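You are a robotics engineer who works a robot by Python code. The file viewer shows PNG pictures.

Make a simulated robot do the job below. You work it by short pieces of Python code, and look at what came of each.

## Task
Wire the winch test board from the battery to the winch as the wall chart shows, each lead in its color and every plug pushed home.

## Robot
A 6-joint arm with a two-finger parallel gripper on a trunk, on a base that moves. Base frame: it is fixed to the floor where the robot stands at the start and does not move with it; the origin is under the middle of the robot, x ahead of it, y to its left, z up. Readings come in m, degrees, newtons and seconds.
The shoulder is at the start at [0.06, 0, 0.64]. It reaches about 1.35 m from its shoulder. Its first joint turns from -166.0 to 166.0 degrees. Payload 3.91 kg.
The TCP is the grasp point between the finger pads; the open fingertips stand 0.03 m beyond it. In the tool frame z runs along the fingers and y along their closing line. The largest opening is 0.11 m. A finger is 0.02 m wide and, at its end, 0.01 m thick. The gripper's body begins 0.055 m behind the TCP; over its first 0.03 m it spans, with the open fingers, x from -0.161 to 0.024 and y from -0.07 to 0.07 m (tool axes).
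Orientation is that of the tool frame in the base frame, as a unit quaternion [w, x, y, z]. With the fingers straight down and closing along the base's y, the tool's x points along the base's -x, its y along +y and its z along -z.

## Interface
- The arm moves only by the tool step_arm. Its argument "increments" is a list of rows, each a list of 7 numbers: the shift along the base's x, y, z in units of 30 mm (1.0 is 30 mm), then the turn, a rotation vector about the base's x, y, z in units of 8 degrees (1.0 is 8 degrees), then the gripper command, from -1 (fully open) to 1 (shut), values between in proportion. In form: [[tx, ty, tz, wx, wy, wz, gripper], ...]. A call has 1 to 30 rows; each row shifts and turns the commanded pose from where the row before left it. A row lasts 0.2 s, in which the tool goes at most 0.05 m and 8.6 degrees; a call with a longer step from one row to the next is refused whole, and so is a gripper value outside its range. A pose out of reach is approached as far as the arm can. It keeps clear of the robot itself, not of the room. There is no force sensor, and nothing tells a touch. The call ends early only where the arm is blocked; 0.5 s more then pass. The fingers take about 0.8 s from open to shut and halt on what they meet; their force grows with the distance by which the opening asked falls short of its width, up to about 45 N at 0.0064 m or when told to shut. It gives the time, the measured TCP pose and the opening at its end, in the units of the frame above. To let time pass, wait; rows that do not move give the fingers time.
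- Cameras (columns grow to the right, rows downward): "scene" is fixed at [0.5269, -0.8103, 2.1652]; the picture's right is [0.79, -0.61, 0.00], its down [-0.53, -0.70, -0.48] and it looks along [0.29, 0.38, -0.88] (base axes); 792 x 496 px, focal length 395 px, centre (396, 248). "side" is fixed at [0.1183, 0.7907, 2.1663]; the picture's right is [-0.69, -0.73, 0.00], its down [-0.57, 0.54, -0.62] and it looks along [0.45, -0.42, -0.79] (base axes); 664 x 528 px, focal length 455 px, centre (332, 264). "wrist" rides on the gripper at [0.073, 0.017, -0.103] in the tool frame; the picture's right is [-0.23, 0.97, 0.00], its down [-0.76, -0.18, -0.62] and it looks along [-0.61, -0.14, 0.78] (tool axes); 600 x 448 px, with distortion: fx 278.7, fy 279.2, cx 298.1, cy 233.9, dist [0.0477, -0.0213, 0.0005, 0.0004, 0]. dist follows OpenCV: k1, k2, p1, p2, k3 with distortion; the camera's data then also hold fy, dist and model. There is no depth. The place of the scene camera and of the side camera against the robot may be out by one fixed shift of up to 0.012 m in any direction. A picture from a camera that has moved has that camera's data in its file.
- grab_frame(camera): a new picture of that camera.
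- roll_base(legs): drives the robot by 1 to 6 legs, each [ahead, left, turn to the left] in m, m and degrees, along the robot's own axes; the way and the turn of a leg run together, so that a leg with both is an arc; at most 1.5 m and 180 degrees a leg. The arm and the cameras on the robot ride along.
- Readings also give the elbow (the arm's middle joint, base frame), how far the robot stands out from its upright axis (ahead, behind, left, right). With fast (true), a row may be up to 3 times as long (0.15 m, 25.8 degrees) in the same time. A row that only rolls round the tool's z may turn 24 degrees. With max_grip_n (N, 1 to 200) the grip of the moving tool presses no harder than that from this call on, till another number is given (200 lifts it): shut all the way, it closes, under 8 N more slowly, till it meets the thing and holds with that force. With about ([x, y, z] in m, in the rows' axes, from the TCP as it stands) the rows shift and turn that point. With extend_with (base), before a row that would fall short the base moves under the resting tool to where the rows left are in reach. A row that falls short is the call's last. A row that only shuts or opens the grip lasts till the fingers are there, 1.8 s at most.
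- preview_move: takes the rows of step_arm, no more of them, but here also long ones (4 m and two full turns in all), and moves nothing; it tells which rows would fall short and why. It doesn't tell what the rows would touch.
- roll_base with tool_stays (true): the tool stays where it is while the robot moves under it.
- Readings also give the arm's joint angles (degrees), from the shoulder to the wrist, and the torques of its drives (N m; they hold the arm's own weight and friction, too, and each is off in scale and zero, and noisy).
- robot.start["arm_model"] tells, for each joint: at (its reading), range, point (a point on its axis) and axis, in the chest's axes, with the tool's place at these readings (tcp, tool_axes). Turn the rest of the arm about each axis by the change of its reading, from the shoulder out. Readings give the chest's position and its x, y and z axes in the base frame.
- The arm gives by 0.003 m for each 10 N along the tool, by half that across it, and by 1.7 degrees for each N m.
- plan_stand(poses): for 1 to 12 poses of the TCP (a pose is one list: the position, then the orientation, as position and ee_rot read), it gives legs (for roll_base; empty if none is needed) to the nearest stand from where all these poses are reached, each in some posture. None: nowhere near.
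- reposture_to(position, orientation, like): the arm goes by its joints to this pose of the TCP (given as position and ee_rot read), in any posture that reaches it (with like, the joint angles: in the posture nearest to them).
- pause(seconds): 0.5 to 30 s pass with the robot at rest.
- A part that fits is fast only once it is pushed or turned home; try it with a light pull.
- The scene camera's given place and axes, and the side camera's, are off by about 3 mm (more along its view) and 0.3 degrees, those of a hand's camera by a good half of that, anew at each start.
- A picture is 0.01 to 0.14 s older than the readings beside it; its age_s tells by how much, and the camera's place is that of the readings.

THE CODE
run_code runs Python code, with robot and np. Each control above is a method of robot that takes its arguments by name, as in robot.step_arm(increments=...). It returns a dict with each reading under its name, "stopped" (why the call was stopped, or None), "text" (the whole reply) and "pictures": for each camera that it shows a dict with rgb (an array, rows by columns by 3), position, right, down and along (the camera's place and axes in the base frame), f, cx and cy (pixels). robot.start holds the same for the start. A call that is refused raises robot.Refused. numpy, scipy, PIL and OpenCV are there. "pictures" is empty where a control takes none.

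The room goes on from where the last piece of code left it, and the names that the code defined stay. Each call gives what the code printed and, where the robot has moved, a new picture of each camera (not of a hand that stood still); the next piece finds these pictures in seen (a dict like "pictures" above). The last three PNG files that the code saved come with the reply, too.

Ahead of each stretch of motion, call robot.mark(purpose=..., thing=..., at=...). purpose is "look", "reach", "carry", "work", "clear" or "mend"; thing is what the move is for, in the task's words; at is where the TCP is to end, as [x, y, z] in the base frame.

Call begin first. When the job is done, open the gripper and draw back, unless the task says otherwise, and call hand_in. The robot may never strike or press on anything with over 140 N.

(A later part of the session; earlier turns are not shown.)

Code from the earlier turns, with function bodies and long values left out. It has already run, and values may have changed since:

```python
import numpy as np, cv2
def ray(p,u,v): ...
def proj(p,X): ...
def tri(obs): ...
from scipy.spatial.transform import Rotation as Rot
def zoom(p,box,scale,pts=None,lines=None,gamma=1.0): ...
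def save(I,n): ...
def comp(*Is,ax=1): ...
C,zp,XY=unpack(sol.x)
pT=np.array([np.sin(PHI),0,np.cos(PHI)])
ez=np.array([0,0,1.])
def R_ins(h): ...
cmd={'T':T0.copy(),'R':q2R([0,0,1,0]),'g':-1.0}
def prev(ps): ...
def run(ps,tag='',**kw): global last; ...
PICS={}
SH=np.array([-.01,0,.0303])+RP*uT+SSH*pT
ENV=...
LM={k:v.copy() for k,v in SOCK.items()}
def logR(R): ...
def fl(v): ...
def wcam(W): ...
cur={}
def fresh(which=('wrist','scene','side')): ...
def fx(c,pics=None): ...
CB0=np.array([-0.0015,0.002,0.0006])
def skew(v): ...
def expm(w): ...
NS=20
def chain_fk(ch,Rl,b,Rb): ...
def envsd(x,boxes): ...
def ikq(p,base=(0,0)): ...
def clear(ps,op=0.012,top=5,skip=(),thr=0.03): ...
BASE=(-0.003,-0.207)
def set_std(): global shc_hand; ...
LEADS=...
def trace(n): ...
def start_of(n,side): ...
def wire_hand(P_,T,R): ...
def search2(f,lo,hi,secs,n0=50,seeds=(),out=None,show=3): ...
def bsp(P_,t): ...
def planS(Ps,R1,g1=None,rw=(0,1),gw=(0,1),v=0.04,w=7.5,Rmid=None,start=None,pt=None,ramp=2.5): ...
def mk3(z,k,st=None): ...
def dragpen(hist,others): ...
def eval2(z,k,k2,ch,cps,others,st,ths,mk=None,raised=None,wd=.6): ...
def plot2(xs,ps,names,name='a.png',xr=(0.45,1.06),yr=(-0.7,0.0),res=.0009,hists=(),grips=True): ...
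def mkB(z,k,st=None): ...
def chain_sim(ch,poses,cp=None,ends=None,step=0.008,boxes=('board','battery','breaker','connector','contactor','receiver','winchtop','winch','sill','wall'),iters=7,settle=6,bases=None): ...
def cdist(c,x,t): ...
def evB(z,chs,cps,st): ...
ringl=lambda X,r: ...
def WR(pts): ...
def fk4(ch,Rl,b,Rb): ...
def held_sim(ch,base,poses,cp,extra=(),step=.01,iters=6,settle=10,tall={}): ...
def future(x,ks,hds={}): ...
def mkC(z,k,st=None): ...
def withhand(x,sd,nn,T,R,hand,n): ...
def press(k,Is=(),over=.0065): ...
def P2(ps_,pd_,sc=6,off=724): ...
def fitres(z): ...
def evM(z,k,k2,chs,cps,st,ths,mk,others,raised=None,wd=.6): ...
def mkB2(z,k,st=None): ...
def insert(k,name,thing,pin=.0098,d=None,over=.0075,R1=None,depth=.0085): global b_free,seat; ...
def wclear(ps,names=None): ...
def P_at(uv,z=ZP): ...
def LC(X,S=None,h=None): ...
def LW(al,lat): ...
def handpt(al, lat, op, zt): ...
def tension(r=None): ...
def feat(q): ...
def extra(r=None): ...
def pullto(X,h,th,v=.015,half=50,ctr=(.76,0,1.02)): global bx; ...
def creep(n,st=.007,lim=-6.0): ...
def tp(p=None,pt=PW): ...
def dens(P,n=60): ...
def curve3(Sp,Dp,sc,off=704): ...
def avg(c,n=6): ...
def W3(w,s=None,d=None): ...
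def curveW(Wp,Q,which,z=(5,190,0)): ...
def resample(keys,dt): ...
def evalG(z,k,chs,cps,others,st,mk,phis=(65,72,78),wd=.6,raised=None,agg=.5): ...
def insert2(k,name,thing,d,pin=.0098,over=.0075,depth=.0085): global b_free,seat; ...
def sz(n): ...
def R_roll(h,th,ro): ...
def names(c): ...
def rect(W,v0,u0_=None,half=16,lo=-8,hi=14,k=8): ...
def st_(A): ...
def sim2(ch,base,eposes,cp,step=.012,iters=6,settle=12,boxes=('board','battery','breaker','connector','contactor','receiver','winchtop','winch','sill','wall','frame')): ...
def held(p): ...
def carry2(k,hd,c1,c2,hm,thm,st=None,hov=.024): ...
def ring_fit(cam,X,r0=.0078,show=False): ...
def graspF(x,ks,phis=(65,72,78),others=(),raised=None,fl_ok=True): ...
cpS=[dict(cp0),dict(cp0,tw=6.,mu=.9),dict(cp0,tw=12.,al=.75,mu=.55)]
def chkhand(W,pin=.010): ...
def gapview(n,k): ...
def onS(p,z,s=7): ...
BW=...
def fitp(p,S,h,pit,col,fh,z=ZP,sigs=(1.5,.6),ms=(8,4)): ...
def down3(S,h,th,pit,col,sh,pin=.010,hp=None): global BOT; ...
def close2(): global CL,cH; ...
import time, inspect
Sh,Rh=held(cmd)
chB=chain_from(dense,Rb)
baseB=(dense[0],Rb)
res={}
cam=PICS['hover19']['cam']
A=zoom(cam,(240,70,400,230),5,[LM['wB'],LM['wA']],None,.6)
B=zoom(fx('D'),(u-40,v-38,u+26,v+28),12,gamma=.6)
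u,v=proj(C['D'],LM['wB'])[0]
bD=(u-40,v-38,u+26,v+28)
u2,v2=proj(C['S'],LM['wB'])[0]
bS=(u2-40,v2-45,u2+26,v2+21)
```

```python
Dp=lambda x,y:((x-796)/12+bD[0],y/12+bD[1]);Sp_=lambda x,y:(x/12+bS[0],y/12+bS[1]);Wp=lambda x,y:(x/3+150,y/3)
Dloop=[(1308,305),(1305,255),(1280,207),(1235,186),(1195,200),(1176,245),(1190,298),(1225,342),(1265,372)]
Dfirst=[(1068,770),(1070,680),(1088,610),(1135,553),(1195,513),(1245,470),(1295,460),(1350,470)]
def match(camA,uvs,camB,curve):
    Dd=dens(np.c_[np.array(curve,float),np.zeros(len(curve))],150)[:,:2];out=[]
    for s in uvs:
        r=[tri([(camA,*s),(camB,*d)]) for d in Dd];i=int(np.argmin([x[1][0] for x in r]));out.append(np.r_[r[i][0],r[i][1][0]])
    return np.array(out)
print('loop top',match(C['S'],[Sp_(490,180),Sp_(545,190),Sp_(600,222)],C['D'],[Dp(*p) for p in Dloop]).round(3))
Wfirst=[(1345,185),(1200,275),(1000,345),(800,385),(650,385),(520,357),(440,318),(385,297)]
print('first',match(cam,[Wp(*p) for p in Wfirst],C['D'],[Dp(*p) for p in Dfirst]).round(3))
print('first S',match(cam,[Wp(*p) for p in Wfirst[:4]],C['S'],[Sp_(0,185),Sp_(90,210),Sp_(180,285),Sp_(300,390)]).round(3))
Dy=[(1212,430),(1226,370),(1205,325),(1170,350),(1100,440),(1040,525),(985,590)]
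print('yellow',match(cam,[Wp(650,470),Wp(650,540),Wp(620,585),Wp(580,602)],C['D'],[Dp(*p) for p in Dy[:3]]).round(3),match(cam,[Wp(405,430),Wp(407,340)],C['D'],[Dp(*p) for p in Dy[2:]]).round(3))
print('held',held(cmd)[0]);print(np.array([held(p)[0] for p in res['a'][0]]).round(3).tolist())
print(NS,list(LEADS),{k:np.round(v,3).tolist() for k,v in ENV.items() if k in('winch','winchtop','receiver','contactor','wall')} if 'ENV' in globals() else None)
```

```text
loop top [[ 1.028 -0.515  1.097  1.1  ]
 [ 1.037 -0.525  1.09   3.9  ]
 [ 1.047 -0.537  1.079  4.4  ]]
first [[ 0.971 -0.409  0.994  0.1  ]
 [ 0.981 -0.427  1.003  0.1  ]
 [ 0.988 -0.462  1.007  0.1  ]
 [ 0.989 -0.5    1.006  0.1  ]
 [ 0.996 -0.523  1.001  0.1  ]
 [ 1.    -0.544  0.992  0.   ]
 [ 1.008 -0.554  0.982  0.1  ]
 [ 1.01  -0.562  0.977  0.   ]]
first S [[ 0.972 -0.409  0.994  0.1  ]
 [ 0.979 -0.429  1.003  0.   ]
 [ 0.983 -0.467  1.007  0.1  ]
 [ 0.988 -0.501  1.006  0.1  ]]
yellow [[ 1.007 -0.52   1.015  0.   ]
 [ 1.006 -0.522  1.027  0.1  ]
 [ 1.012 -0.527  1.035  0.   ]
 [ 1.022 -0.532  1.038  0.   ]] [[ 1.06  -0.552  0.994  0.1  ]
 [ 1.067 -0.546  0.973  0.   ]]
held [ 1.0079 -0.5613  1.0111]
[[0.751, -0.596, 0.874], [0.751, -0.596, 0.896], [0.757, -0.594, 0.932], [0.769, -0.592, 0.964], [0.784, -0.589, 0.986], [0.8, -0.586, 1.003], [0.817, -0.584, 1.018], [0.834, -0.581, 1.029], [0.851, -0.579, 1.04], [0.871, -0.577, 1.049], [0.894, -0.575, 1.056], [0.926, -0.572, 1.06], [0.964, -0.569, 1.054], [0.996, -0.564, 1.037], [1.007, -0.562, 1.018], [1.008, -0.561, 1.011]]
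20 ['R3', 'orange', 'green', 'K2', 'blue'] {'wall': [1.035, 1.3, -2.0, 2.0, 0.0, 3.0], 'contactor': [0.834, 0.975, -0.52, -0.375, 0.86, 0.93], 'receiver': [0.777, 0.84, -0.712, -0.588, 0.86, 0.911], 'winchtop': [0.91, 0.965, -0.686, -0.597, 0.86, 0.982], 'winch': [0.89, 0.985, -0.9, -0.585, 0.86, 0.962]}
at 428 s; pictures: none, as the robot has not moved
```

```python
def capsd(x,a,b,r):
    ab=b-a;t=np.clip((x-a)@ab/(ab@ab),0,1);v=x-(a+t[:,None]*ab);n=np.linalg.norm(v,axis=1)+1e-12;return n-r,v/n[:,None]
def boxsd(xl,lo,hi):
    d=np.maximum(lo-xl,xl-hi);sd=np.linalg.norm(np.maximum(d,0),axis=1)+np.minimum(d.max(1),0);nn=xl-np.clip(xl,lo,hi);ln=np.linalg.norm(nn,axis=1)
    for j in np.where(ln<1e-9)[0]:
        a=d[j].argmax();nn[j]=np.eye(3)[a]*(1 if xl[j,a]>(lo[a]+hi[a])/2 else -1);ln[j]=1
    return sd,nn/ln[:,None]
def handsd(x,S,R,pin=.0098,rp=.0058):
    T=S-R@SH;xl=(x-T)@R;c=[boxsd(xl,np.array([-.01,rp,-.055]),np.array([.01,rp+.011,.0303])),boxsd(xl,np.array([-.01,-rp-.011,-.055]),np.array([.01,-rp,.0303])),
       boxsd(xl,np.array([-.03,-.07,-.12]),np.array([.024,.07,-.055])),boxsd(xl,np.array([-.161,-.015,-.12]),np.array([.0,.015,-.055])),
       capsd(xl,SH-pT*.004,SH-pT*.022,rp),capsd(xl,SH,SH+pT*(pin-.002),.0025)]
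    sd=np.array([a for a,b in c]);i=sd.argmin(0);ar=np.arange(len(x));return sd[i,ar],np.array([b for a,b in c])[i,ar]@R.T
def sim3(ch,base,eposes,cp,caps=(),step=.004,iters=4,settle=6,sub=4,boxes=('board','connector','contactor','receiver','winchtop','winch','sill','wall'),Rl0=None,Q=None,rad0=.0018,pin=.0098):
    Rl=(ch['Rl'] if Rl0 is None else Rl0).copy();n=len(Rl);l=ch['l'];M=n+4
    rest=ch.get('rest',Rot.from_matrix(ch['Rl']).as_rotvec())*cp.get('al',1)
    Wm=[np.eye(M)[i]*(1-f)+np.eye(M)[i+1]*f for i in range(n-1) for f in np.arange(sub)/sub];K=len(Wm);Wm=np.r_[Wm,np.eye(M)[-4:]]
    m=np.r_[np.full(K,l[0]/sub),0,0,0,0];rad=np.r_[np.full(K,rad0),-1,-1,-1,-1];sK=np.r_[np.arange(K)*l[0]/sub,9,9,9,9];near=sK>sK[K-1]-.012
    mask=(np.arange(n)[None,:]<np.minimum(np.arange(M),n)[:,None]).astype(float);kk=cp['k']/l[0]*np.array([cp.get('tw',1),1,1])
    def fk_(R_):
        x,F=chain_fk(ch,R_,*base);return np.r_[x,[x[n]+F[-1][:,1]*.02]],F
    x,F=fk_(Rl);Q=eposes[0][1].T@F[-1] if Q is None else Q;seq=[]
    pts=lambda S,R:np.array([S,S-(R@Q)[:,0]*.027,S+(R@Q)[:,0]*.009,S+(R@Q)[:,1]*.02])
    for (b0,R0_),(b1,R1_) in zip(eposes[:-1],eposes[1:]):
        w=logR(R1_@R0_.T);k=max(1,int(np.ceil(max(np.linalg.norm(b1-b0)/step,np.linalg.norm(w)/.06))))
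        seq+=[(b0+(b1-b0)*t,expm(w*t)@R0_) for t in np.arange(1,k+1)/k]
    seq+=[seq[-1]]*settle;Nf=np.zeros(K+4);Kc=100.;hist=[];Sp,Rp=eposes[0]
    for S,R in seq:
        xe=pts(S,R);yp=Wm@x;R_=Rl.copy();w=np.zeros((n,3));th0=Rot.from_matrix(Rl).as_rotvec();hm=((yp-Sp)@Rp)@R.T+S-yp
        for it in range(iters):
            x,F=fk_(R_);J=(-skew(x[:,None]-x[None,:n])@F[None,:n])*mask[:,:,None,None];J=(Wm@J.transpose(0,2,1,3).reshape(M,-1)).reshape(-1,3,3*n);y=Wm@x
            sd,nn=envsd(y,boxes)
            for a,b,r in caps:
                s2,n2=capsd(y,a,b,r);j=s2<sd;sd=np.where(j,s2,sd);nn[j]=n2[j]
            s2,n2=handsd(y,S,R,pin);jh=(s2<sd)&~near;sd=np.where(jh,s2,sd);nn[jh]=n2[jh]
            pen=rad-sd;dx=y-yp;dr=dx-jh[:,None]*hm;dt_=dr-(dr*nn).sum(1)[:,None]*nn
            cw=cp['M0']/np.maximum(np.linalg.norm(w,axis=1),max(.01*.3**it,3e-4))+.002
            cf=cp['mu']*Nf/np.maximum(np.linalg.norm(dt_,axis=1),max(.002*.4**it,1e-4));NN=nn[:,:,None]*nn[:,None,:];visc=(m+.01/sub)*cp.get('vs',8)
            A0=cf[:,None,None]*(np.eye(3)-NN)+visc[:,None,None]*np.eye(3);g0=m[:,None]*ez+cf[:,None]*dt_+visc[:,None]*dx
            A0[-4:]+=2000*np.eye(3);g0[-4:]+=2000*(y[-4:]-xe);act=pen>-2e-4;J2=J.reshape(-1,3*n);th=th0+w
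            for _ in range(3):
                A=A0+(act*Kc)[:,None,None]*NN;g=g0-(act*Kc*pen)[:,None]*nn
                H_=J2.T@(A@J).reshape(-1,3*n)+np.diag((cw[:,None]+kk).ravel());dw=-np.linalg.solve(H_,J2.T@g.ravel()+(cw[:,None]*w+kk*(th-rest)).ravel())
                pn=pen-((J@dw)*nn).sum(1);a2=pn>0
                if (a2==act).all(): break
                act=a2
            Nf=.5*Nf+.5*np.minimum(Kc*np.maximum(pn,0)*act,1.5);mv=np.abs(J@dw).max();dw=dw.reshape(n,3)*min(1,.25/(np.abs(dw).max()+1e-9),.006/(mv+1e-9));w+=dw;R_=expm(w)@Rl
        Rl=R_;x,F=fk_(Rl);hist.append(x[:n+1]);Sp,Rp=S,R
    return dict(x=x[:n+1],hist=hist,Rl=Rl,Q=Q,y=(Wm@x)[:K][~near[:K]],hf=float((Nf*jh).sum()))
YW=np.array([[1.004,-.5215,1.017],[1.006,-.522,1.03],[1.022,-.532,1.04],[1.045,-.545,1.025],[1.06,-.552,.994]])
capsB=[(LM['wA']+[0,0,.002],LM['wA']+[0,0,.025],.0058)]+[(a,b,.002) for a,b in zip(YW[:-1],YW[1:])]+[(LM['MA'],LM['MA']+[0,0,.06],.004)]
obsB=np.array([[.971,-.409,.994],[.98,-.43,1.003],[.985,-.465,1.007],[.988,-.5,1.006],[.988,-.53,.998],[.99,-.568,.984],[1.008,-.567,1.009],[1.03,-.52,1.095]])
psB=res['a'][0];epB=[(Sh,Rh)]+[held(p) for p in psB]
t0=time.time();r=sim3(chB,baseB,epB,cpS[0],capsB);print(time.time()-t0,r['x'][::2].round(3).tolist(),r['hf'])
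score=lambda y,O:np.linalg.norm(y[None]-O[:,None],axis=2).min(1)
print((score(r['y'],obsB)*1e3).round())
```

```text
0.4562537670135498 [[0.959, -0.401, 0.964], [0.99, -0.397, 0.995], [1.028, -0.419, 0.996], [1.063, -0.444, 0.982], [1.086, -0.472, 0.955], [1.091, -0.51, 0.934], [1.085, -0.541, 0.962], [1.085, -0.537, 1.007], [1.081, -0.536, 1.051], [1.043, -0.549, 1.068], [1.008, -0.561, 1.047]] 0.0
[15. 34. 63. 88. 79. 87. 58. 42.]
at 428 s; pictures: none, as the robot has not moved
```

```python
import os;print(os.cpu_count())
chU=start_of('blue','L')[0];restU=chU.get('rest',Rot.from_matrix(chU['Rl']).as_rotvec());print(np.degrees(restU).round(0).tolist(),chU['l'].sum())
restB=Rot.from_matrix(chB['Rl']).as_rotvec()
def model(z):
    psi,tau,a,b,lk,lm,ltw,dl=z;ph=psi+tau*np.linspace(0,1,len(restU))
    rU=np.c_[np.zeros(len(ph)),np.cos(ph)*restU[:,1]-np.sin(ph)*restU[:,2],np.sin(ph)*restU[:,1]+np.cos(ph)*restU[:,2]]
    ch=dict(chB);ch['l']=chB['l']*np.r_[np.full(NS,1+dl),1];ch['rest']=a*rU+b*restB+[tau/len(ph)*a,0,0]
    return ch,dict(M0=1e-4*np.exp(lm),k=.00115*np.exp(lk),mu=.7,al=1,tw=8*np.exp(ltw),vs=8)
def evalB(z,full=False):
    ch,cp_=model(z);r0=sim3(ch,baseB,epB[:1]*2,cp_,capsB,settle=14);e0=score(r0['y'],np.array(BW)[1:-1])
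    r=sim3(ch,baseB,epB,cp_,capsB,Rl0=r0['Rl'],Q=r0['Q'],step=.005);e1=score(r['y'],obsB)
    c=np.sqrt(np.mean(e0**2)*.5+np.mean(e1**2))*1e3
    return (c,r,e0,e1) if full else c
rng=np.random.default_rng(1);POP=[];t0=time.time()
while time.time()-t0<100:
    a=rng.uniform(0,1);z=np.array([rng.uniform(0,2*np.pi),rng.normal(0,1),a,(1-a)*rng.uniform(.6,1.1),rng.normal(0,.5),rng.normal(.3,.8),rng.normal(0,1),rng.normal(-.01,.015)])
    try: POP.append((evalB(z),z))
    except Exception as e: pass
POP.sort(key=lambda t:t[0]);print(len(POP))
for c,z in POP[:8]: print(round(c,1),z.round(2))
```

```text
2
L 0.42
[[-0.0, -1.0, 2.0], [0.0, 6.0, -8.0], [0.0, 1.0, -2.0], [0.0, -6.0, 5.0], [0.0, -1.0, 6.0], [-0.0, 1.0, 6.0], [0.0, 0.0, -3.0], [0.0, -0.0, -9.0], [0.0, 0.0, -20.0], [0.0, 0.0, -47.0], [0.0, 0.0, -48.0], [0.0, 0.0, -33.0], [0.0, 0.0, -26.0], [0.0, 0.0, -14.0], [0.0, -0.0, 1.0], [-0.0, 1.0, 2.0], [-0.0, 1.0, 4.0], [0.0, -6.0, -3.0], [0.0, -2.0, -1.0], [-0.0, 9.0, 6.0], [0.0, -2.0, -1.0]] 0.45597576176292565
238
15.8 [ 5.79  0.31  0.86  0.12 -0.01  0.05 -1.41 -0.02]
16.3 [ 5.58  0.14  0.8   0.21 -0.44  0.29 -1.52 -0.01]
18.4 [ 4.73  0.27  0.62  0.34 -0.58  0.66  0.27 -0.03]
18.5 [ 5.26  1.72  0.61  0.35 -0.15 -0.24 -0.85 -0.  ]
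18.6 [ 4.47  1.58  0.68  0.28 -0.71  0.07 -1.14 -0.02]
18.9 [ 4.4   0.42  0.51  0.34 -0.53  0.99  2.16  0.  ]
19.0 [ 5.74  0.19  0.97  0.03  0.07  0.45 -0.56 -0.02]
19.1 [ 4.02  1.16  0.6   0.41 -1.08  0.69 -0.42 -0.03]
at 428 s; pictures: none, as the robot has not moved
```

```python
def evolve(POP,f,sig,T=100,top=10):
    t0=time.time()
    while time.time()-t0<T:
        POP.sort(key=lambda t:t[0]);E=[z for c,z in POP[:top]];a,b,c_=[E[i] for i in rng.choice(len(E),3,replace=False)]
        z=a+rng.uniform(0,.7)*(b-c_)+rng.normal(0,1,len(a))*sig*rng.choice([.3,.6,1])
        try: POP.append((f(z),z))
        except Exception as e: pass
    POP.sort(key=lambda t:t[0])
sigB=np.array([.4,.5,.1,.1,.3,.4,.6,.025])
evolve(POP,evalB,sigB,170)
for c,z in POP[:8]: print(round(c,1),z.round(2))
c,r,e0,e1=evalB(POP[0][1],True);print((e0*1e3).round(),(e1*1e3).round(),r['hf'],r['x'].round(3).tolist())
def showw(xs,name='a.png'):
    cam=PICS['hover19']['cam'] if not isinstance(xs,tuple) else xs[1];xs=xs if not isinstance(xs,tuple) else xs[0]
    save(comp(zoom(cam,(200,30,600,300),2,None,xs,.7),zoom(fx('D'),bD,8,None,xs,.5)),name)
showw([r['x']])
```

```text
12.4 [ 4.8   0.56  0.54 -0.01 -0.7   0.34 -1.57  0.  ]
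12.7 [ 4.45  0.59  0.58  0.12 -0.67 -0.22 -1.47  0.02]
12.8 [ 4.66  0.68  0.58  0.07 -0.37  0.03 -1.34  0.03]
12.8 [ 4.89  1.08  0.56 -0.02 -0.68  0.12 -1.74 -0.02]
12.8 [ 4.35  1.    0.52  0.22 -0.91  0.75 -1.45 -0.01]
12.9 [ 4.85  1.03  0.56 -0.   -0.74  0.25 -1.64  0.  ]
13.3 [ 4.76  0.46  0.58  0.01 -0.62  0.57 -1.67  0.01]
13.4 [ 4.95  0.53  0.59 -0.03 -0.75  0.25 -1.54  0.01]
[14. 21. 18.  3.  5. 10. 11.  3. 10.] [ 6.  6.  5.  9. 12.  8. 15.  3.] 1.5826002792903757e-63 [[0.959, -0.401, 0.964], [0.964, -0.408, 0.985], [0.972, -0.42, 1.002], [0.98, -0.438, 1.012], [0.988, -0.46, 1.012], [0.991, -0.481, 1.005], [0.991, -0.502, 0.995], [0.989, -0.523, 0.987], [0.99, -0.545, 0.983], [0.998, -0.567, 0.984], [1.013, -0.577, 0.996], [1.028, -0.571, 1.012], [1.037, -0.555, 1.024], [1.043, -0.535, 1.034], [1.046, -0.516, 1.045], [1.046, -0.505, 1.065], [1.039, -0.509, 1.086], [1.027, -0.526, 1.094], [1.017, -0.545, 1.087], [1.01, -0.558, 1.069], [1.008, -0.561, 1.047], [1.008, -0.561, 1.011]]
at 428 s; pictures: a.png
```

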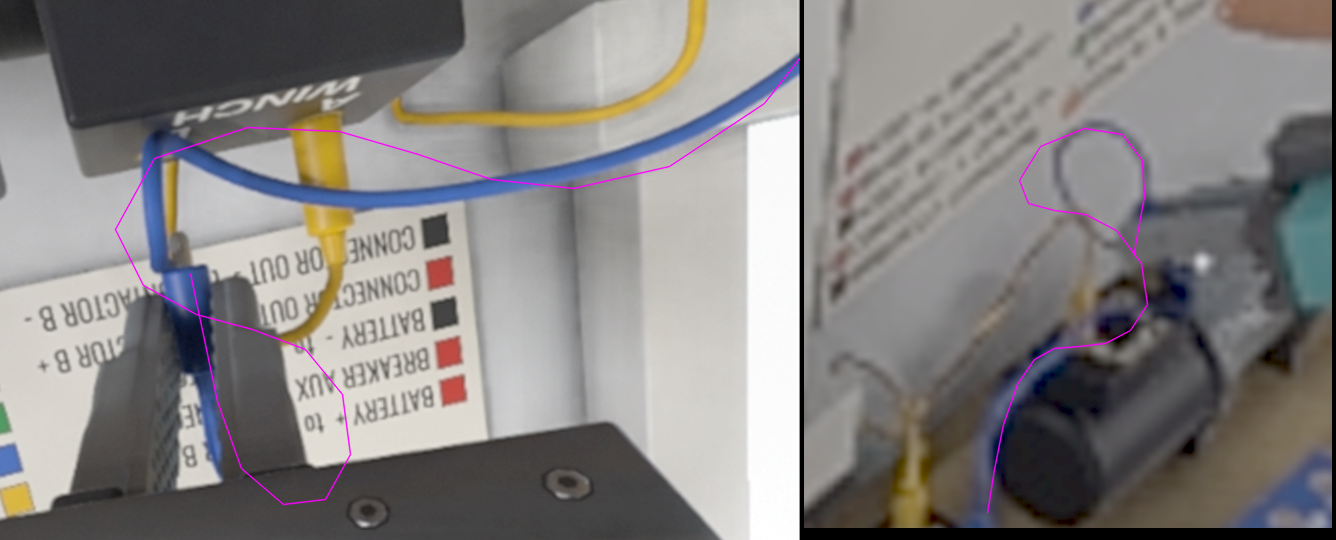

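```python
Wav=avg('wrist',8);camA=dict(cam,rgb=Wav['rgb']);im=Wav['rgb'].astype(np.float32);blue=im[...,2]-im[...,0]
def width(p,q):
    p=np.array(Wp(*p));q=np.array(Wp(*q));t=(q-p)/np.linalg.norm(q-p);nrm=np.array([-t[1],t[0]]);s=np.arange(-9,9.01,.1)
    pr=np.mean([cv2.remap(im[...,0],(p[0]+nrm[0]*s+t[0]*a).astype(np.float32)[None],(p[1]+nrm[1]*s+t[1]*a).astype(np.float32)[None],cv2.INTER_CUBIC)[0] for a in(-1,0,1)],0)
    g=np.gradient(pr);i=np.argmin(g[:90]);j=90+np.argmax(g[90:]);a=p+nrm*s[i];b=p+nrm*s[j]
    da=ray(cam,*a)[1];db=ray(cam,*b)[1];return (a+b)/2,np.arccos(da@db),s[j]-s[i]
L=[((1200,275),(1150,297)),((1000,345),(950,357)),((800,385),(760,388)),((720,389),(690,388)),((560,370),(530,361)),((490,345),(460,330)),((377,370),(377,390)),((378,410),(380,430)),((382,445),(385,465)),((386,475),(388,490))]
for p,q in L:
    c,a,w=width(p,q);o,dd=ray(cam,*c);print(p,round(w,1),'dist for 4mm',round(.004/a,3),(o+dd*.004/a).round(3))
print(cam['position'],[round(np.linalg.norm(x-cam['position']),3) for x in ([.979,-.429,1.003],[.983,-.467,1.007],[.988,-.501,1.006],held(cmd)[0])])
save(zoom(camA,(262,88,322,188),9,gamma=.7),'a.png')
```

```text
(1200, 275) 8.1 dist for 4mm 0.202 [ 0.976 -0.434  1.004]
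(1000, 345) 6.7 dist for 4mm 0.22 [ 1.01  -0.438  1.006]
(800, 385) 9.0 dist for 4mm 0.152 [ 0.98  -0.507  1.006]
(720, 389) 8.9 dist for 4mm 0.152 [ 0.986 -0.517  1.004]
(560, 370) 9.1 dist for 4mm 0.147 [ 0.992 -0.54   0.996]
(490, 345) 9.0 dist for 4mm 0.148 [ 0.996 -0.55   0.99 ]
(377, 370) 10.4 dist for 4mm 0.117 [ 0.971 -0.574  0.995]
(378, 410) 10.1 dist for 4mm 0.118 [ 0.973 -0.574  0.999]
(382, 445) 10.2 dist for 4mm 0.115 [ 0.971 -0.575  1.004]
(386, 475) 9.3 dist for 4mm 0.125 [ 0.981 -0.574  1.007]
[ 0.8582 -0.5976  1.0136] [np.float64(0.208), np.float64(0.181), np.float64(0.162), np.float64(0.154)]
at 428 s; pictures: a.png
```

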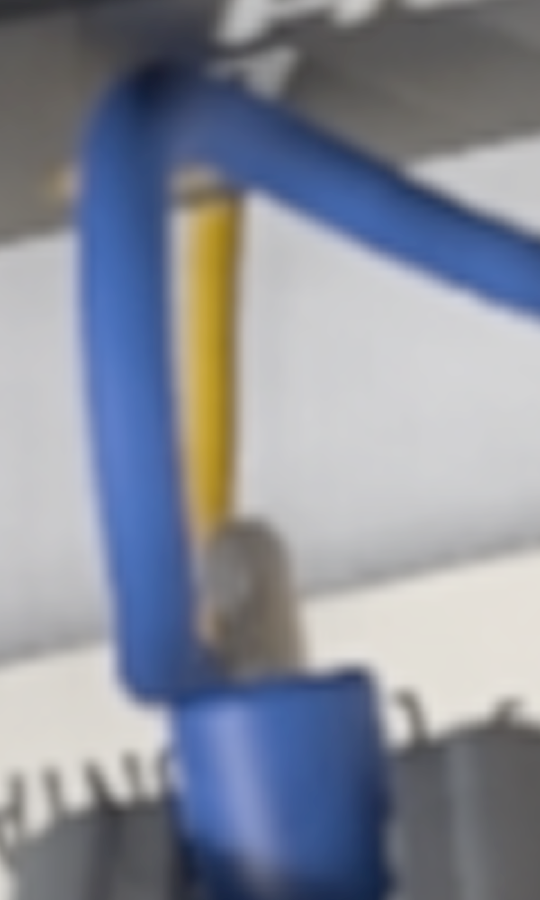

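```python
def raypts(p,ds): o,dd=ray(cam,*Wp(*p));return o+np.outer(ds,dd)
pts_=[raypts(p,[.115,.125,.135,.145,.155]) for p in [(490,345),(385,297),(377,370),(386,475)]]
b_=(u-16,v-16,u+18,v+14)
save(comp(zoom(fx('D'),b_,24,None,None,.45),zoom(fx('D'),b_,24,np.concatenate(pts_),pts_,.45)),'a.png')
```

```text
at 428 s; pictures: a.png
```

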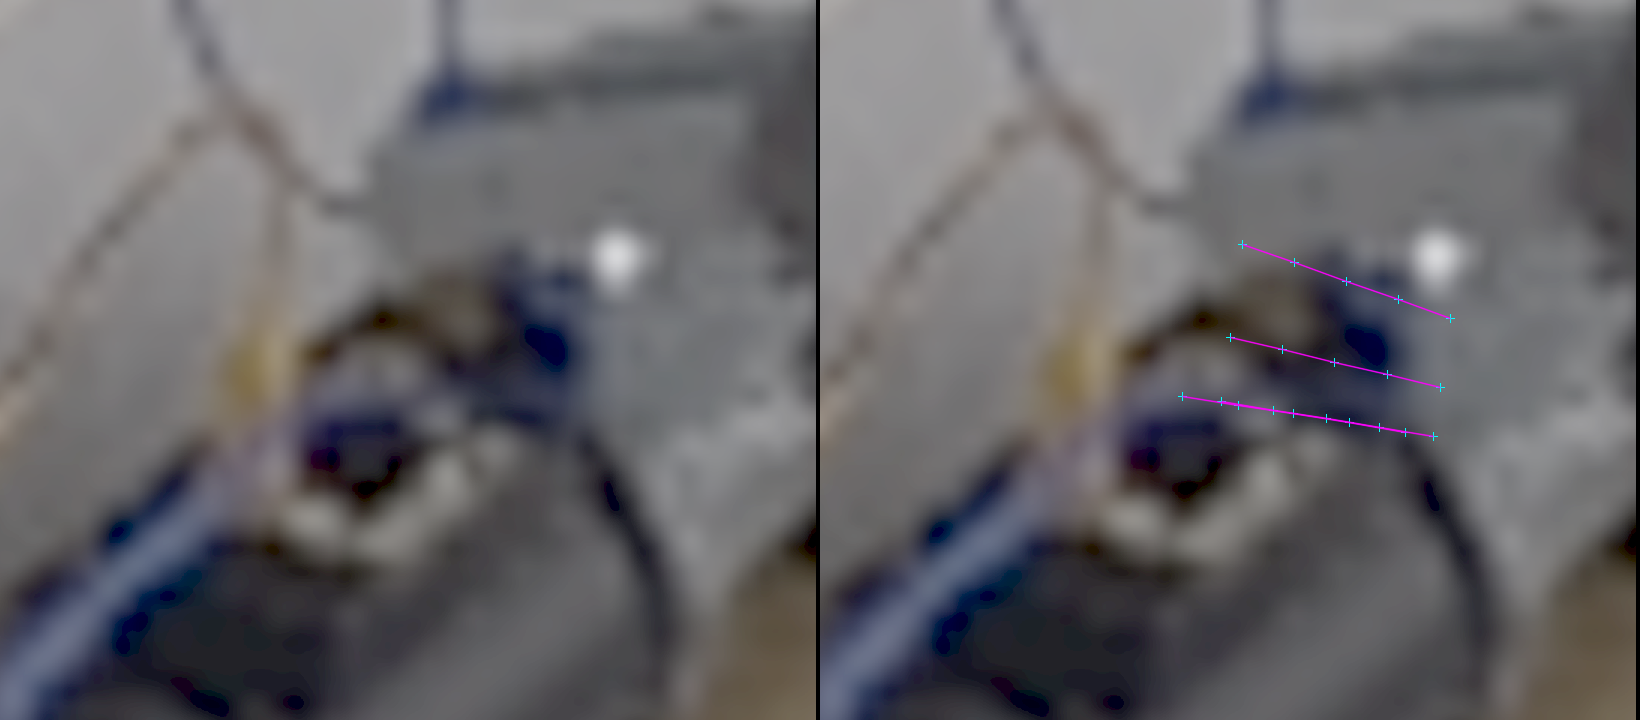

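```python
obsB=np.array([[.971,-.409,.994],[.98,-.43,1.003],[.985,-.465,1.007],[.988,-.5,1.006],[.995,-.53,.999],[.994,-.555,.987],[.984,-.57,.985],[.98,-.573,.996],[.99,-.572,1.007],[1.008,-.567,1.009]])
raysB=[ray(C['D'],*Dp(*p)) for p in Dloop[1:]]
def rayd(y): return np.array([np.linalg.norm(np.cross(y[45:]-o,d),axis=1).min() for o,d in raysB])
def hidden(y):
    uv=proj(cam,y[56:]);ex=np.maximum(0,np.maximum(uv[:,0]-(330+(uv[:,1]-170)*.25),(262-(uv[:,1]-180)*.25)-uv[:,0]))*(uv[:,1]<255);return ex.max()*.0006
def model(z):
    psi,tau,a,b,lk,lm,ltw,dl,sh,lmu=z;ph=psi+tau*np.linspace(0,1,len(restU));ii=np.arange(len(restU));U=np.array([np.interp(ii-sh,ii,restU[:,j]) for j in range(3)]).T
    rU=np.c_[np.zeros(len(ph)),np.cos(ph)*U[:,1]-np.sin(ph)*U[:,2],np.sin(ph)*U[:,1]+np.cos(ph)*U[:,2]]
    ch=dict(chB);ch['l']=chB['l']*np.r_[np.full(NS,1+dl),1];ch['rest']=a*rU+b*restB+[tau/len(ph),0,0]
    return ch,dict(M0=1e-4*np.exp(lm),k=.00115*np.exp(lk),mu=.7*np.exp(lmu),al=1,tw=8*np.exp(ltw),vs=8)
def evalB(z,full=False):
    ch,cp_=model(z);r0=sim3(ch,baseB,epB[:1]*2,cp_,capsB,settle=14,rad0=.0021);e0=score(r0['y'],np.array(BW)[1:-1])
    r=sim3(ch,baseB,epB,cp_,capsB,Rl0=r0['Rl'],Q=r0['Q'],step=.005,rad0=.0021);e1=score(r['y'],obsB);e2=rayd(r['y']);e3=hidden(r['y'])
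    c=np.sqrt(np.mean(e0**2)*.25+np.mean(e1**2)+np.mean(e2**2)*.7+e3**2*.3)*1e3
    return (c,r,e0,e1,e2,e3) if full else c
old=[z for c,z in POP[:12]];POP=[]
for z in old: z=np.r_[z,0,0];POP.append((evalB(z),z))
t0=time.time()
while time.time()-t0<90:
    a=rng.uniform(.4,1.1);z=np.array([rng.uniform(3.5,6.8),rng.normal(0.3,1.2),a,rng.uniform(0,.4),rng.normal(-.3,.5),rng.normal(.3,.8),rng.normal(-1,1),rng.normal(-.04,.03),rng.normal(0,1),rng.normal(0,.3)])
    try: POP.append((evalB(z),z))
    except Exception as e: pass
sigB=np.array([.4,.5,.1,.1,.3,.4,.6,.025,.6,.2]);evolve(POP,evalB,sigB,150)
for c,z in POP[:8]: print(round(c,1),z.round(2))
c,r,e0,e1,e2,e3=evalB(POP[0][1],True);print((e0*1e3).round(),(e1*1e3).round(),(e2*1e3).round(),e3,r['hf']);showw([r['x']])
```

```text
10.4 [ 6.31  0.49  0.85  0.15 -0.88  0.24 -1.09 -0.   -0.45  0.94]
10.7 [ 6.57  0.75  0.72  0.1  -0.98 -0.04 -1.02 -0.02 -0.68  0.78]
10.8 [ 6.45  0.33  0.73  0.2  -0.82  0.18 -0.88 -0.02 -0.35  0.74]
10.8 [ 6.18  0.99  0.64  0.01 -0.94  1.16 -1.1  -0.03 -0.57  1.01]
10.9 [ 6.57  0.72  0.67  0.06 -0.52  0.69 -1.02 -0.01 -0.64  0.99]
10.9 [ 6.41  0.27  0.9   0.13 -0.9   0.17 -0.92 -0.01 -0.6   1.03]
11.0 [ 6.25  0.83  0.69  0.01 -0.95  1.27 -1.08 -0.03 -0.71  1.07]
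11.0 [ 6.1   0.96  0.66  0.05 -0.71  0.89 -1.04 -0.02 -0.38  0.98]
[17. 26. 17.  6.  5.  9.  8.  2.  9.] [10.  8.  3.  8.  7.  4.  3.  8.  8.  3.] [11.  6.  2.  3.  8.  6.  3.  1.] 0.0 0.28704618254047165
at 428 s; pictures: a.png
```

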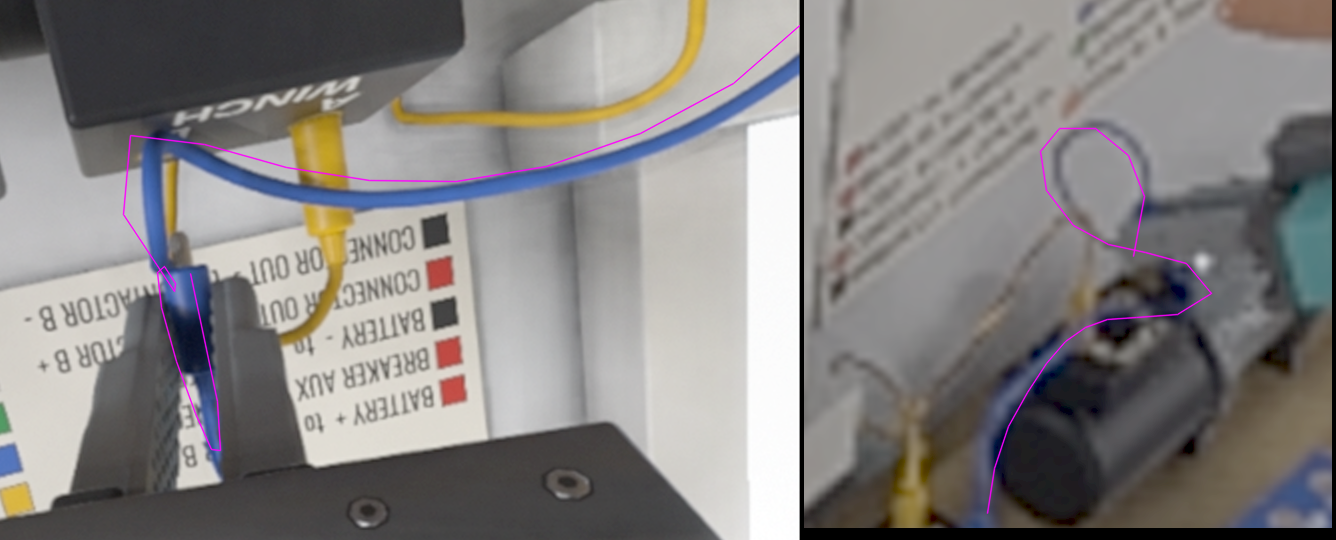

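```python
ENS=[]
for c,z in POP[:60]:
    if all(np.abs((z-e[0])/sigB).max()>1.3 for e in ENS) and len(ENS)<6:
        c,r,*_=evalB(z,True);ENS.append((z,r,model(z)));print(round(c,1),z.round(2),round(r['hf'],2))
wB=LM['wB']
def manps(z,hov=.026):
    hd=float(np.clip(z[9],10,60));goal=wB+[0,0,hov]-CB0;P=wB-CB0+z[:9].reshape(3,3)
    return planS([P[0],P[1],P[2],goal+[0,0,.008],goal],R_ins(hd),v=.03,rw=(0.1,.9))
def crit(r):
    y=r['y'];low=y[:,2]<wB[2]+.03;d=np.linalg.norm(y[low,:2]-wB[:2],axis=1).min() if low.any() else .1
    return d,r['hf'],y[:,0].min()
def evalM(z,ens=ENS[:3],full=False):
    ps=manps(z);ep=[held(cmd)]+[held(p) for p in ps];out=[]
    for _,r0,(ch,cp_) in ens:
        r1=sim3(ch,baseB,ep,cp_,capsB,Rl0=r0['Rl'],Q=r0['Q'],step=.005,rad0=.0021,settle=3)
        r=sim3(ch,baseB,[ep[-1],(wB,ep[-1][1])],cp_,capsB,Rl0=r1['Rl'],Q=r0['Q'],step=.004,rad0=.0021,settle=2);r['hov']=r1;out.append(r)
    cr=np.array([crit(r) for r in out]);L=np.linalg.norm(np.diff([e[0] for e in ep],axis=0),axis=1).sum()
    cost=np.mean(np.maximum(0,.022-cr[:,0])*1e3+np.minimum(cr[:,1],1)*5+np.maximum(0,.95-cr[:,2])*100)+L*15
    return (cost,cr,out,ps,L) if full else cost
cands={'lift':[0,0,.07,0,0,.12,0,0,.07,20],'lift55':[0,0,.07,0,0,.12,0,0,.07,55],'rev_right':[-.06,-.005,.075,-.07,-.08,.07,.0,-.06,.04,20],'rev_right55':[-.06,-.005,.075,-.07,-.08,.07,.0,-.06,.04,50],
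 'up_right':[0,0,.09,0,-.09,.09,0,-.06,.04,20],'right':[0,-.03,.06,0,-.1,.06,0,-.05,.04,20],'left':[0,.02,.08,-.03,.05,.12,0,0,.07,20],'far':[-.06,-.005,.075,-.12,-.07,.07,-.02,-.09,.05,30],'high':[0,0,.1,0,0,.2,0,0,.1,20]}
for k,z in cands.items():
    c,cr,out,ps,L=evalM(np.array(z,float),ENS,True);print(k,round(c,1),round(L,2),'d',(cr[:,0]*1e3).round(),'hf',cr[:,1].round(2),'xmin',cr[:,2].round(2))
```

```text
10.4 [ 6.31  0.49  0.85  0.15 -0.88  0.24 -1.09 -0.   -0.45  0.94] 0.29
10.8 [ 6.18  0.99  0.64  0.01 -0.94  1.16 -1.1  -0.03 -0.57  1.01] 0.66
10.9 [ 6.57  0.72  0.67  0.06 -0.52  0.69 -1.02 -0.01 -0.64  0.99] 0.48
11.2 [ 6.34  0.96  0.67  0.05 -1.04 -0.17 -0.99 -0.02 -0.63  0.8 ] 0.52
11.3 [ 6.36  0.56  0.68  0.1  -1.37  0.66 -1.36 -0.01 -0.39  0.82] 0.38
11.4 [ 6.26  0.37  0.83  0.24 -0.8   0.77 -1.05 -0.   -0.51  1.23] 0.27
lift 15.7 0.14 d [ 9.  4. 16.  4. 18. 10.] hf [0.25 0.69 0.08 1.56 0.   0.22] xmin [0.96 0.96 0.96 0.96 0.96 0.96]
lift55 16.3 0.13 d [13.  5.  4. 18.  5. 16.] hf [0.1  0.72 2.3  0.   1.88 0.  ] xmin [0.96 0.96 0.96 0.96 0.96 0.96]
rev_right 15.6 0.22 d [17.  5.  3.  6. 19. 20.] hf [0.05 0.82 0.7  0.54 0.   0.12] xmin [0.96 0.96 0.96 0.96 0.96 0.96]
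rev_right55 13.3 0.22 d [ 5. 24.  7. 12. 17. 19.] hf [0.79 0.05 1.42 0.09 0.   0.02] xmin [0.96 0.96 0.96 0.96 0.96 0.96]
up_right 15.8 0.2 d [16.  5.  3.  6. 18. 17.] hf [0.12 0.43 0.72 0.4  0.   0.21] xmin [0.96 0.96 0.96 0.96 0.96 0.96]
right 15.5 0.15 d [16.  4.  3.  5. 19. 15.] hf [0.13 0.87 0.66 0.4  0.   0.06] xmin [0.96 0.96 0.96 0.96 0.96 0.96]
left 15.2 0.15 d [ 9.  5. 10. 15. 12. 11.] hf [0.2  0.61 0.36 0.1  0.01 0.15] xmin [0.96 0.96 0.96 0.96 0.96 0.96]
far 20.7 0.27 d [16.  3.  3.  4. 18.  8.] hf [0.22 0.92 0.68 1.06 0.   1.22] xmin [0.96 0.96 0.96 0.96 0.96 0.96]
high 22.8 0.26 d [ 4.  1.  4.  4. 12.  7.] hf [0.59 0.9  0.43 0.62 0.   0.12] xmin [0.96 0.96 0.96 0.96 0.96 0.96]
at 428 s; pictures: none, as the robot has not moved
```

```python
def safeM(z):
    P=z[:9].reshape(3,3)
    pen=np.maximum(0,.024-P[:,2]).sum()*1e3+np.maximum(0,P[:,0]-.04).sum()*1e3
    return evalM(z,ENS[:5])+pen
PM=[];t0=time.time()
while time.time()-t0<140:
    z=np.r_[rng.uniform([-.12,-.08,.04],[.02,.05,.14]),rng.uniform([-.15,-.16,.03],[.03,.1,.16]),rng.uniform([-.08,-.12,.024],[.04,.06,.1]),rng.uniform(10,60)]
    PM.append((safeM(z),z))
sigM=np.r_[np.full(9,.02),10];evolve(PM,safeM,sigM,140,top=8)
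for c,z in PM[:8]: print(round(c,1),z.round(3).tolist())
```

```text
5.0 [-0.061, -0.001, 0.111, -0.028, 0.134, 0.214, -0.058, -0.027, 0.063, 43.524]
5.0 [-0.066, -0.023, 0.123, -0.008, 0.133, 0.19, -0.066, -0.012, 0.062, 57.126]
5.1 [-0.069, -0.016, 0.126, -0.005, 0.136, 0.187, -0.066, -0.012, 0.055, 55.391]
5.1 [-0.069, 0.001, 0.112, -0.029, 0.129, 0.21, -0.069, -0.031, 0.055, 42.314]
5.1 [-0.059, -0.005, 0.136, -0.009, 0.126, 0.187, -0.083, 0.007, 0.063, 60.101]
5.2 [-0.062, -0.005, 0.125, -0.014, 0.131, 0.205, -0.08, -0.013, 0.057, 57.33]
5.2 [-0.084, 0.045, 0.116, -0.022, 0.127, 0.189, -0.084, -0.05, 0.066, 62.071]
5.2 [-0.085, 0.003, 0.111, -0.012, 0.134, 0.197, -0.06, -0.028, 0.05, 47.398]
at 428 s; pictures: none, as the robot has not moved
```

```python
ENS2=list(ENS)
for c,z in POP[:200]:
    if all(np.abs((z-e[0])/sigB).max()>2.2 for e in ENS2) and len(ENS2)<12:
        c,r,*_=evalB(z,True);ENS2.append((z,r,model(z)));print(round(c,1),z.round(2),round(r['hf'],2))
def views(xs,path=None,xr=(.82,1.14),yr=(-.68,-.34),zr=(.92,1.2),res=.0007,extra_=()):
    cols=[(255,80,80),(80,255,80),(80,160,255),(255,255,80),(255,80,255),(80,255,255),(255,160,80),(160,160,160)]
    out=[]
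    for ax in ((1,0),(0,2),(1,2)):
        rg=[xr,yr,zr];a,b=ax;I=np.zeros((int((rg[b][1]-rg[b][0])/res),int((rg[a][1]-rg[a][0])/res),3),np.uint8)+30
        px=lambda X:np.c_[(rg[a][1]-np.array(X)[:,a])/res if a==1 else (np.array(X)[:,a]-rg[a][0])/res,(rg[b][1]-np.array(X)[:,b])/res].round().astype(np.int32)
        for k,Xk in LM.items(): cv2.circle(I,tuple(px([Xk])[0].tolist()),int(.006/res),(200,200,200),1)
        for i,x in enumerate(xs): cv2.polylines(I,[px(x)],False,cols[i%8],1,cv2.LINE_AA)
        for x in extra_: cv2.polylines(I,[px(x)],False,(200,160,0),2,cv2.LINE_AA)
        if path is not None: cv2.polylines(I,[px(path)],False,(255,255,255),2,cv2.LINE_AA)
        out.append(I)
    return comp(*out)
for i in (0,1,4):
    c,cr,out,ps,L=evalM(PM[i][1],ENS2,True);print(round(c,1),round(L,2),'d',(cr[:,0]*1e3).round(),'hf',cr[:,1].round(2),'xmin',cr[:,2].round(2))
    if i==1: save(views([r['x'] for r in out],[held(p)[0] for p in ps],extra_=[YW]),'a.png');save(views(out[0]['hov']['hist'][::8],[held(p)[0] for p in ps],extra_=[YW]),'b.png')
```

```text
11.6 [ 6.63  0.6   0.91  0.11 -0.63 -0.18 -1.47 -0.01 -0.58  0.5 ] 0.37
12.9 [ 6.31  0.78  0.44  0.13 -0.51  0.8  -0.7   0.03 -0.22  0.36] 0.38
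14.7 [ 6.82  0.2   0.67  0.11 -0.94 -0.61 -0.81 -0.04 -0.26  1.5 ] 0.18
14.8 [ 5.24  0.43  0.7   0.12 -0.54  0.79 -1.65 -0.01  0.    0.  ] 0.0
15.1 [ 5.68  0.17  0.93  0.35 -1.    2.08 -0.57  0.03 -0.39 -0.79] 0.11
16.7 [ 5.36  0.8   0.52  0.27 -0.79  1.85 -1.58 -0.05 -0.13 -0.05] 0.39
8.6 0.33 d [22. 29. 27. 32. 26. 24. 15. 30.  6. 22. 20.  9.] hf [0.   0.01 0.   0.   0.   0.   0.14 0.1  1.22 0.01 0.   0.06] xmin [0.95 0.96 0.96 0.96 0.95 0.96 0.96 0.96 0.96 0.96 0.96 0.96]
5.6 0.33 d [28. 33. 30. 34. 23. 29. 19. 22. 32. 26. 18. 35.] hf [0.   0.   0.   0.   0.   0.   0.   0.04 0.   0.   0.   0.  ] xmin [0.95 0.96 0.96 0.96 0.95 0.95 0.96 0.96 0.96 0.96 0.96 0.96]
5.3 0.34 d [30. 35. 29. 35. 24. 31. 23. 21. 35. 29. 21. 36.] hf [0.   0.   0.   0.   0.   0.   0.   0.01 0.   0.   0.   0.  ] xmin [0.95 0.96 0.96 0.95 0.95 0.95 0.96 0.96 0.95 0.95 0.96 0.96]
at 428 s; pictures: a.png, b.png
```

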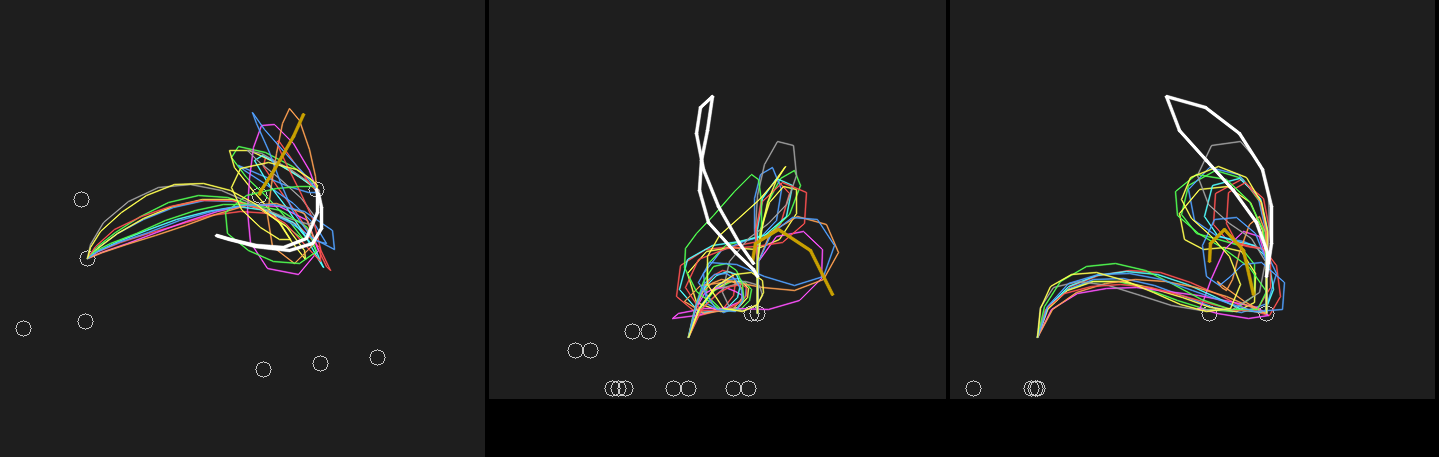

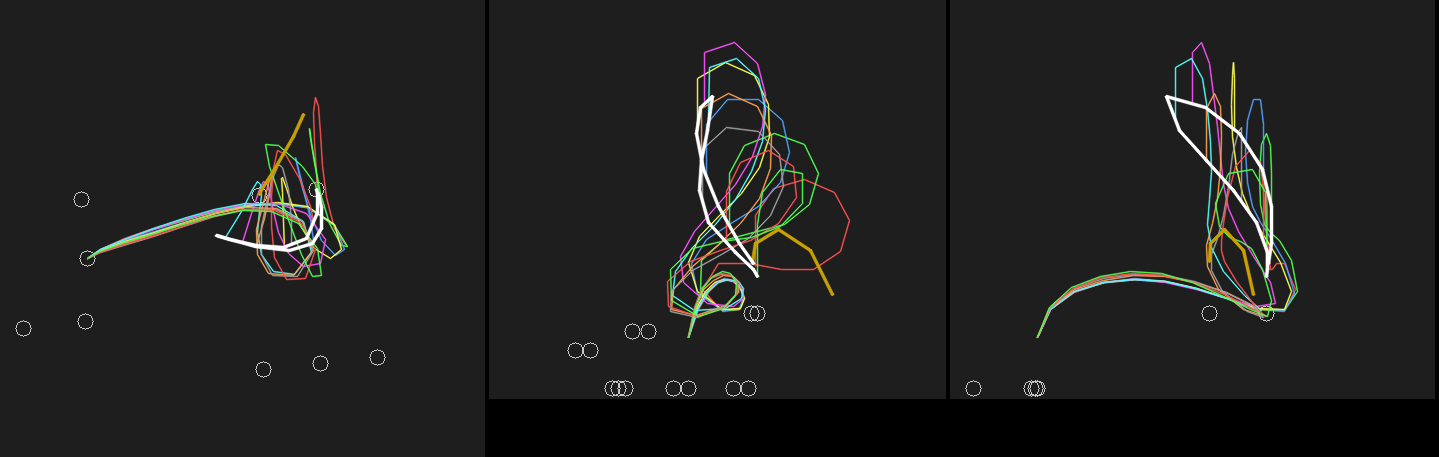

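```python
zM=PM[4][1].copy();zM[9]=57
c,cr,out,psM,L=evalM(zM,ENS2,True);print(round(c,1),'d',(cr[:,0]*1e3).round(),'hf',cr[:,1].round(2))
P_=np.array([held(p)[0] for p in psM]);print(P_.round(3).tolist(),clear(psM,.012,5),prev(psM),[np.round(ikq(p,BASE),0) for p in psM[::4]])
print('yellow',[round(wire_hand(dens(YW,30),p['T'],p['R'])*1e3) for p in psM])
```

```text
5.4 d [29. 35. 31. 35. 23. 31. 20. 22. 34. 28. 21. 37.] hf [0.   0.   0.   0.   0.   0.   0.   0.04 0.   0.   0.   0.  ]
[[1.005, -0.561, 1.016], [0.997, -0.561, 1.032], [0.984, -0.558, 1.059], [0.974, -0.55, 1.086], [0.969, -0.535, 1.111], [0.97, -0.512, 1.131], [0.973, -0.485, 1.13], [0.964, -0.498, 1.106], [0.958, -0.515, 1.083], [0.957, -0.533, 1.061], [0.969, -0.549, 1.04], [0.99, -0.558, 1.022], [1.005, -0.561, 1.012], [1.008, -0.561, 1.007]] [(('fingers', 'plug wA'), 21, 0), (('fingers', 'winchtop'), 29, 13)] every row is in reach [array([32., 53.,  1.]), array([30., 65.,  1.]), array([37., 86.,  1.]), array([49., 94.,  1.])]
yellow [92, 105, 126, 146, 160, 163, 147, 135, 131, 130, 125, 113, 104, 101]
at 428 s; pictures: scene, wrist, side
```

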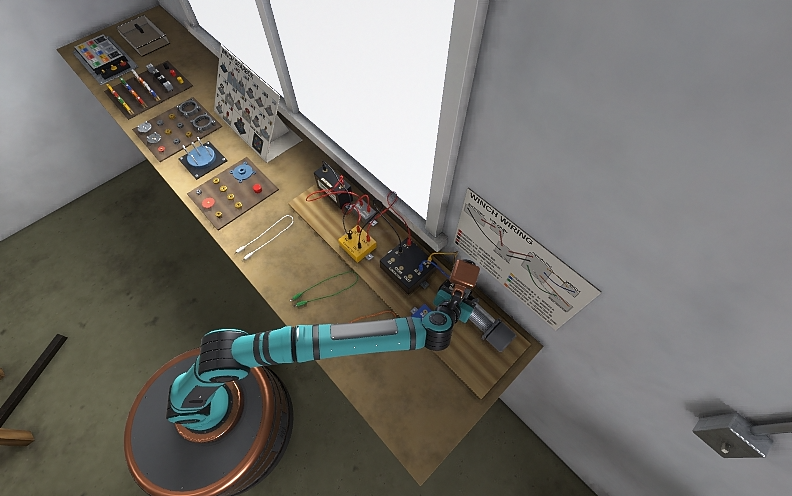

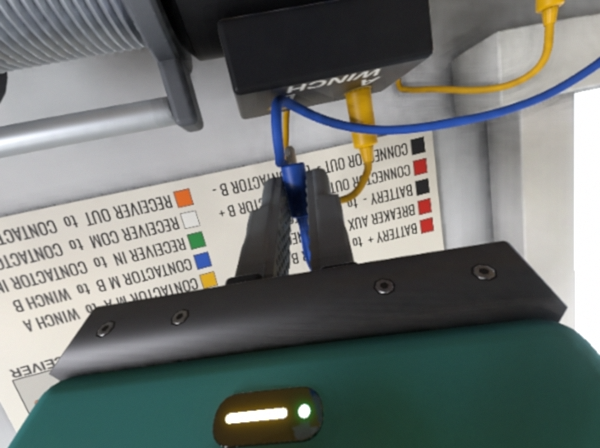

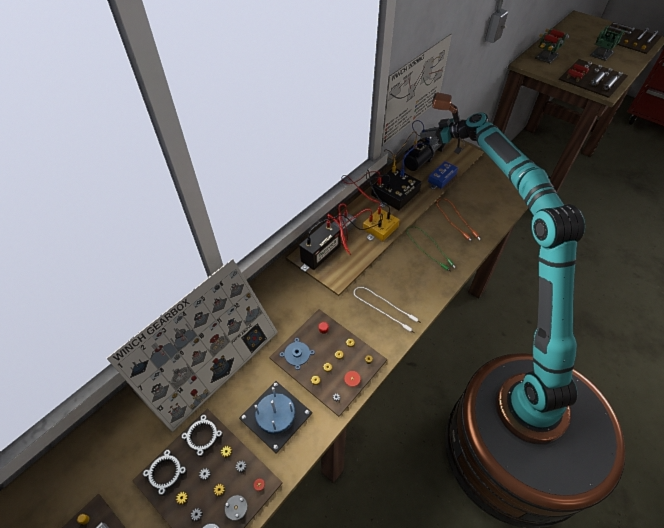

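```python
def mixp(a,b,f): return {'T':a['T']*(1-f)+b['T']*f,'R':expm(logR(b['R']@a['R'].T)*f)@a['R'],'g':a['g']*(1-f)+b['g']*f}
pa=psM[:6]+[mixp(psM[5],psM[6],.72),psM[6]]
robot.mark(purpose='mend',thing='blue lead hooked on its own plug',at=fl(pa[-1]['T']+CB0))
run(pa,'unhook');fresh();cur['side']=avg('side',4);camU,T_,R_=wcam(cur['wrist'])
xs=[sim3(ch,baseB,[held(psB[-1])]+[held(p) for p in pa],cp_,capsB,Rl0=r0['Rl'],Q=r0['Q'],step=.005,rad0=.0021)['x'] for _,r0,(ch,cp_) in ENS2[:3]]
b_=(u-50,v-65,u+30,v+25)
save(comp(zoom(fx('D'),b_,8,None,None,.5),zoom(fx('D'),b_,8,None,xs,.5)),'a.png')
```

```text
unhook n 8 t 429.9 err mm [-3.1 -0.8  0.7] deg [ 0.01  0.44 -0.38] open 0.0116 q [28.4, 27.3, 0.0, 56.7, 61.2, 72.7, -74.3] tq [-0.15, -54.74, 0.84, -19.59, 1.37, -0.81, 0.28]
at 430 s; pictures: scene, wrist, side, a.png
```

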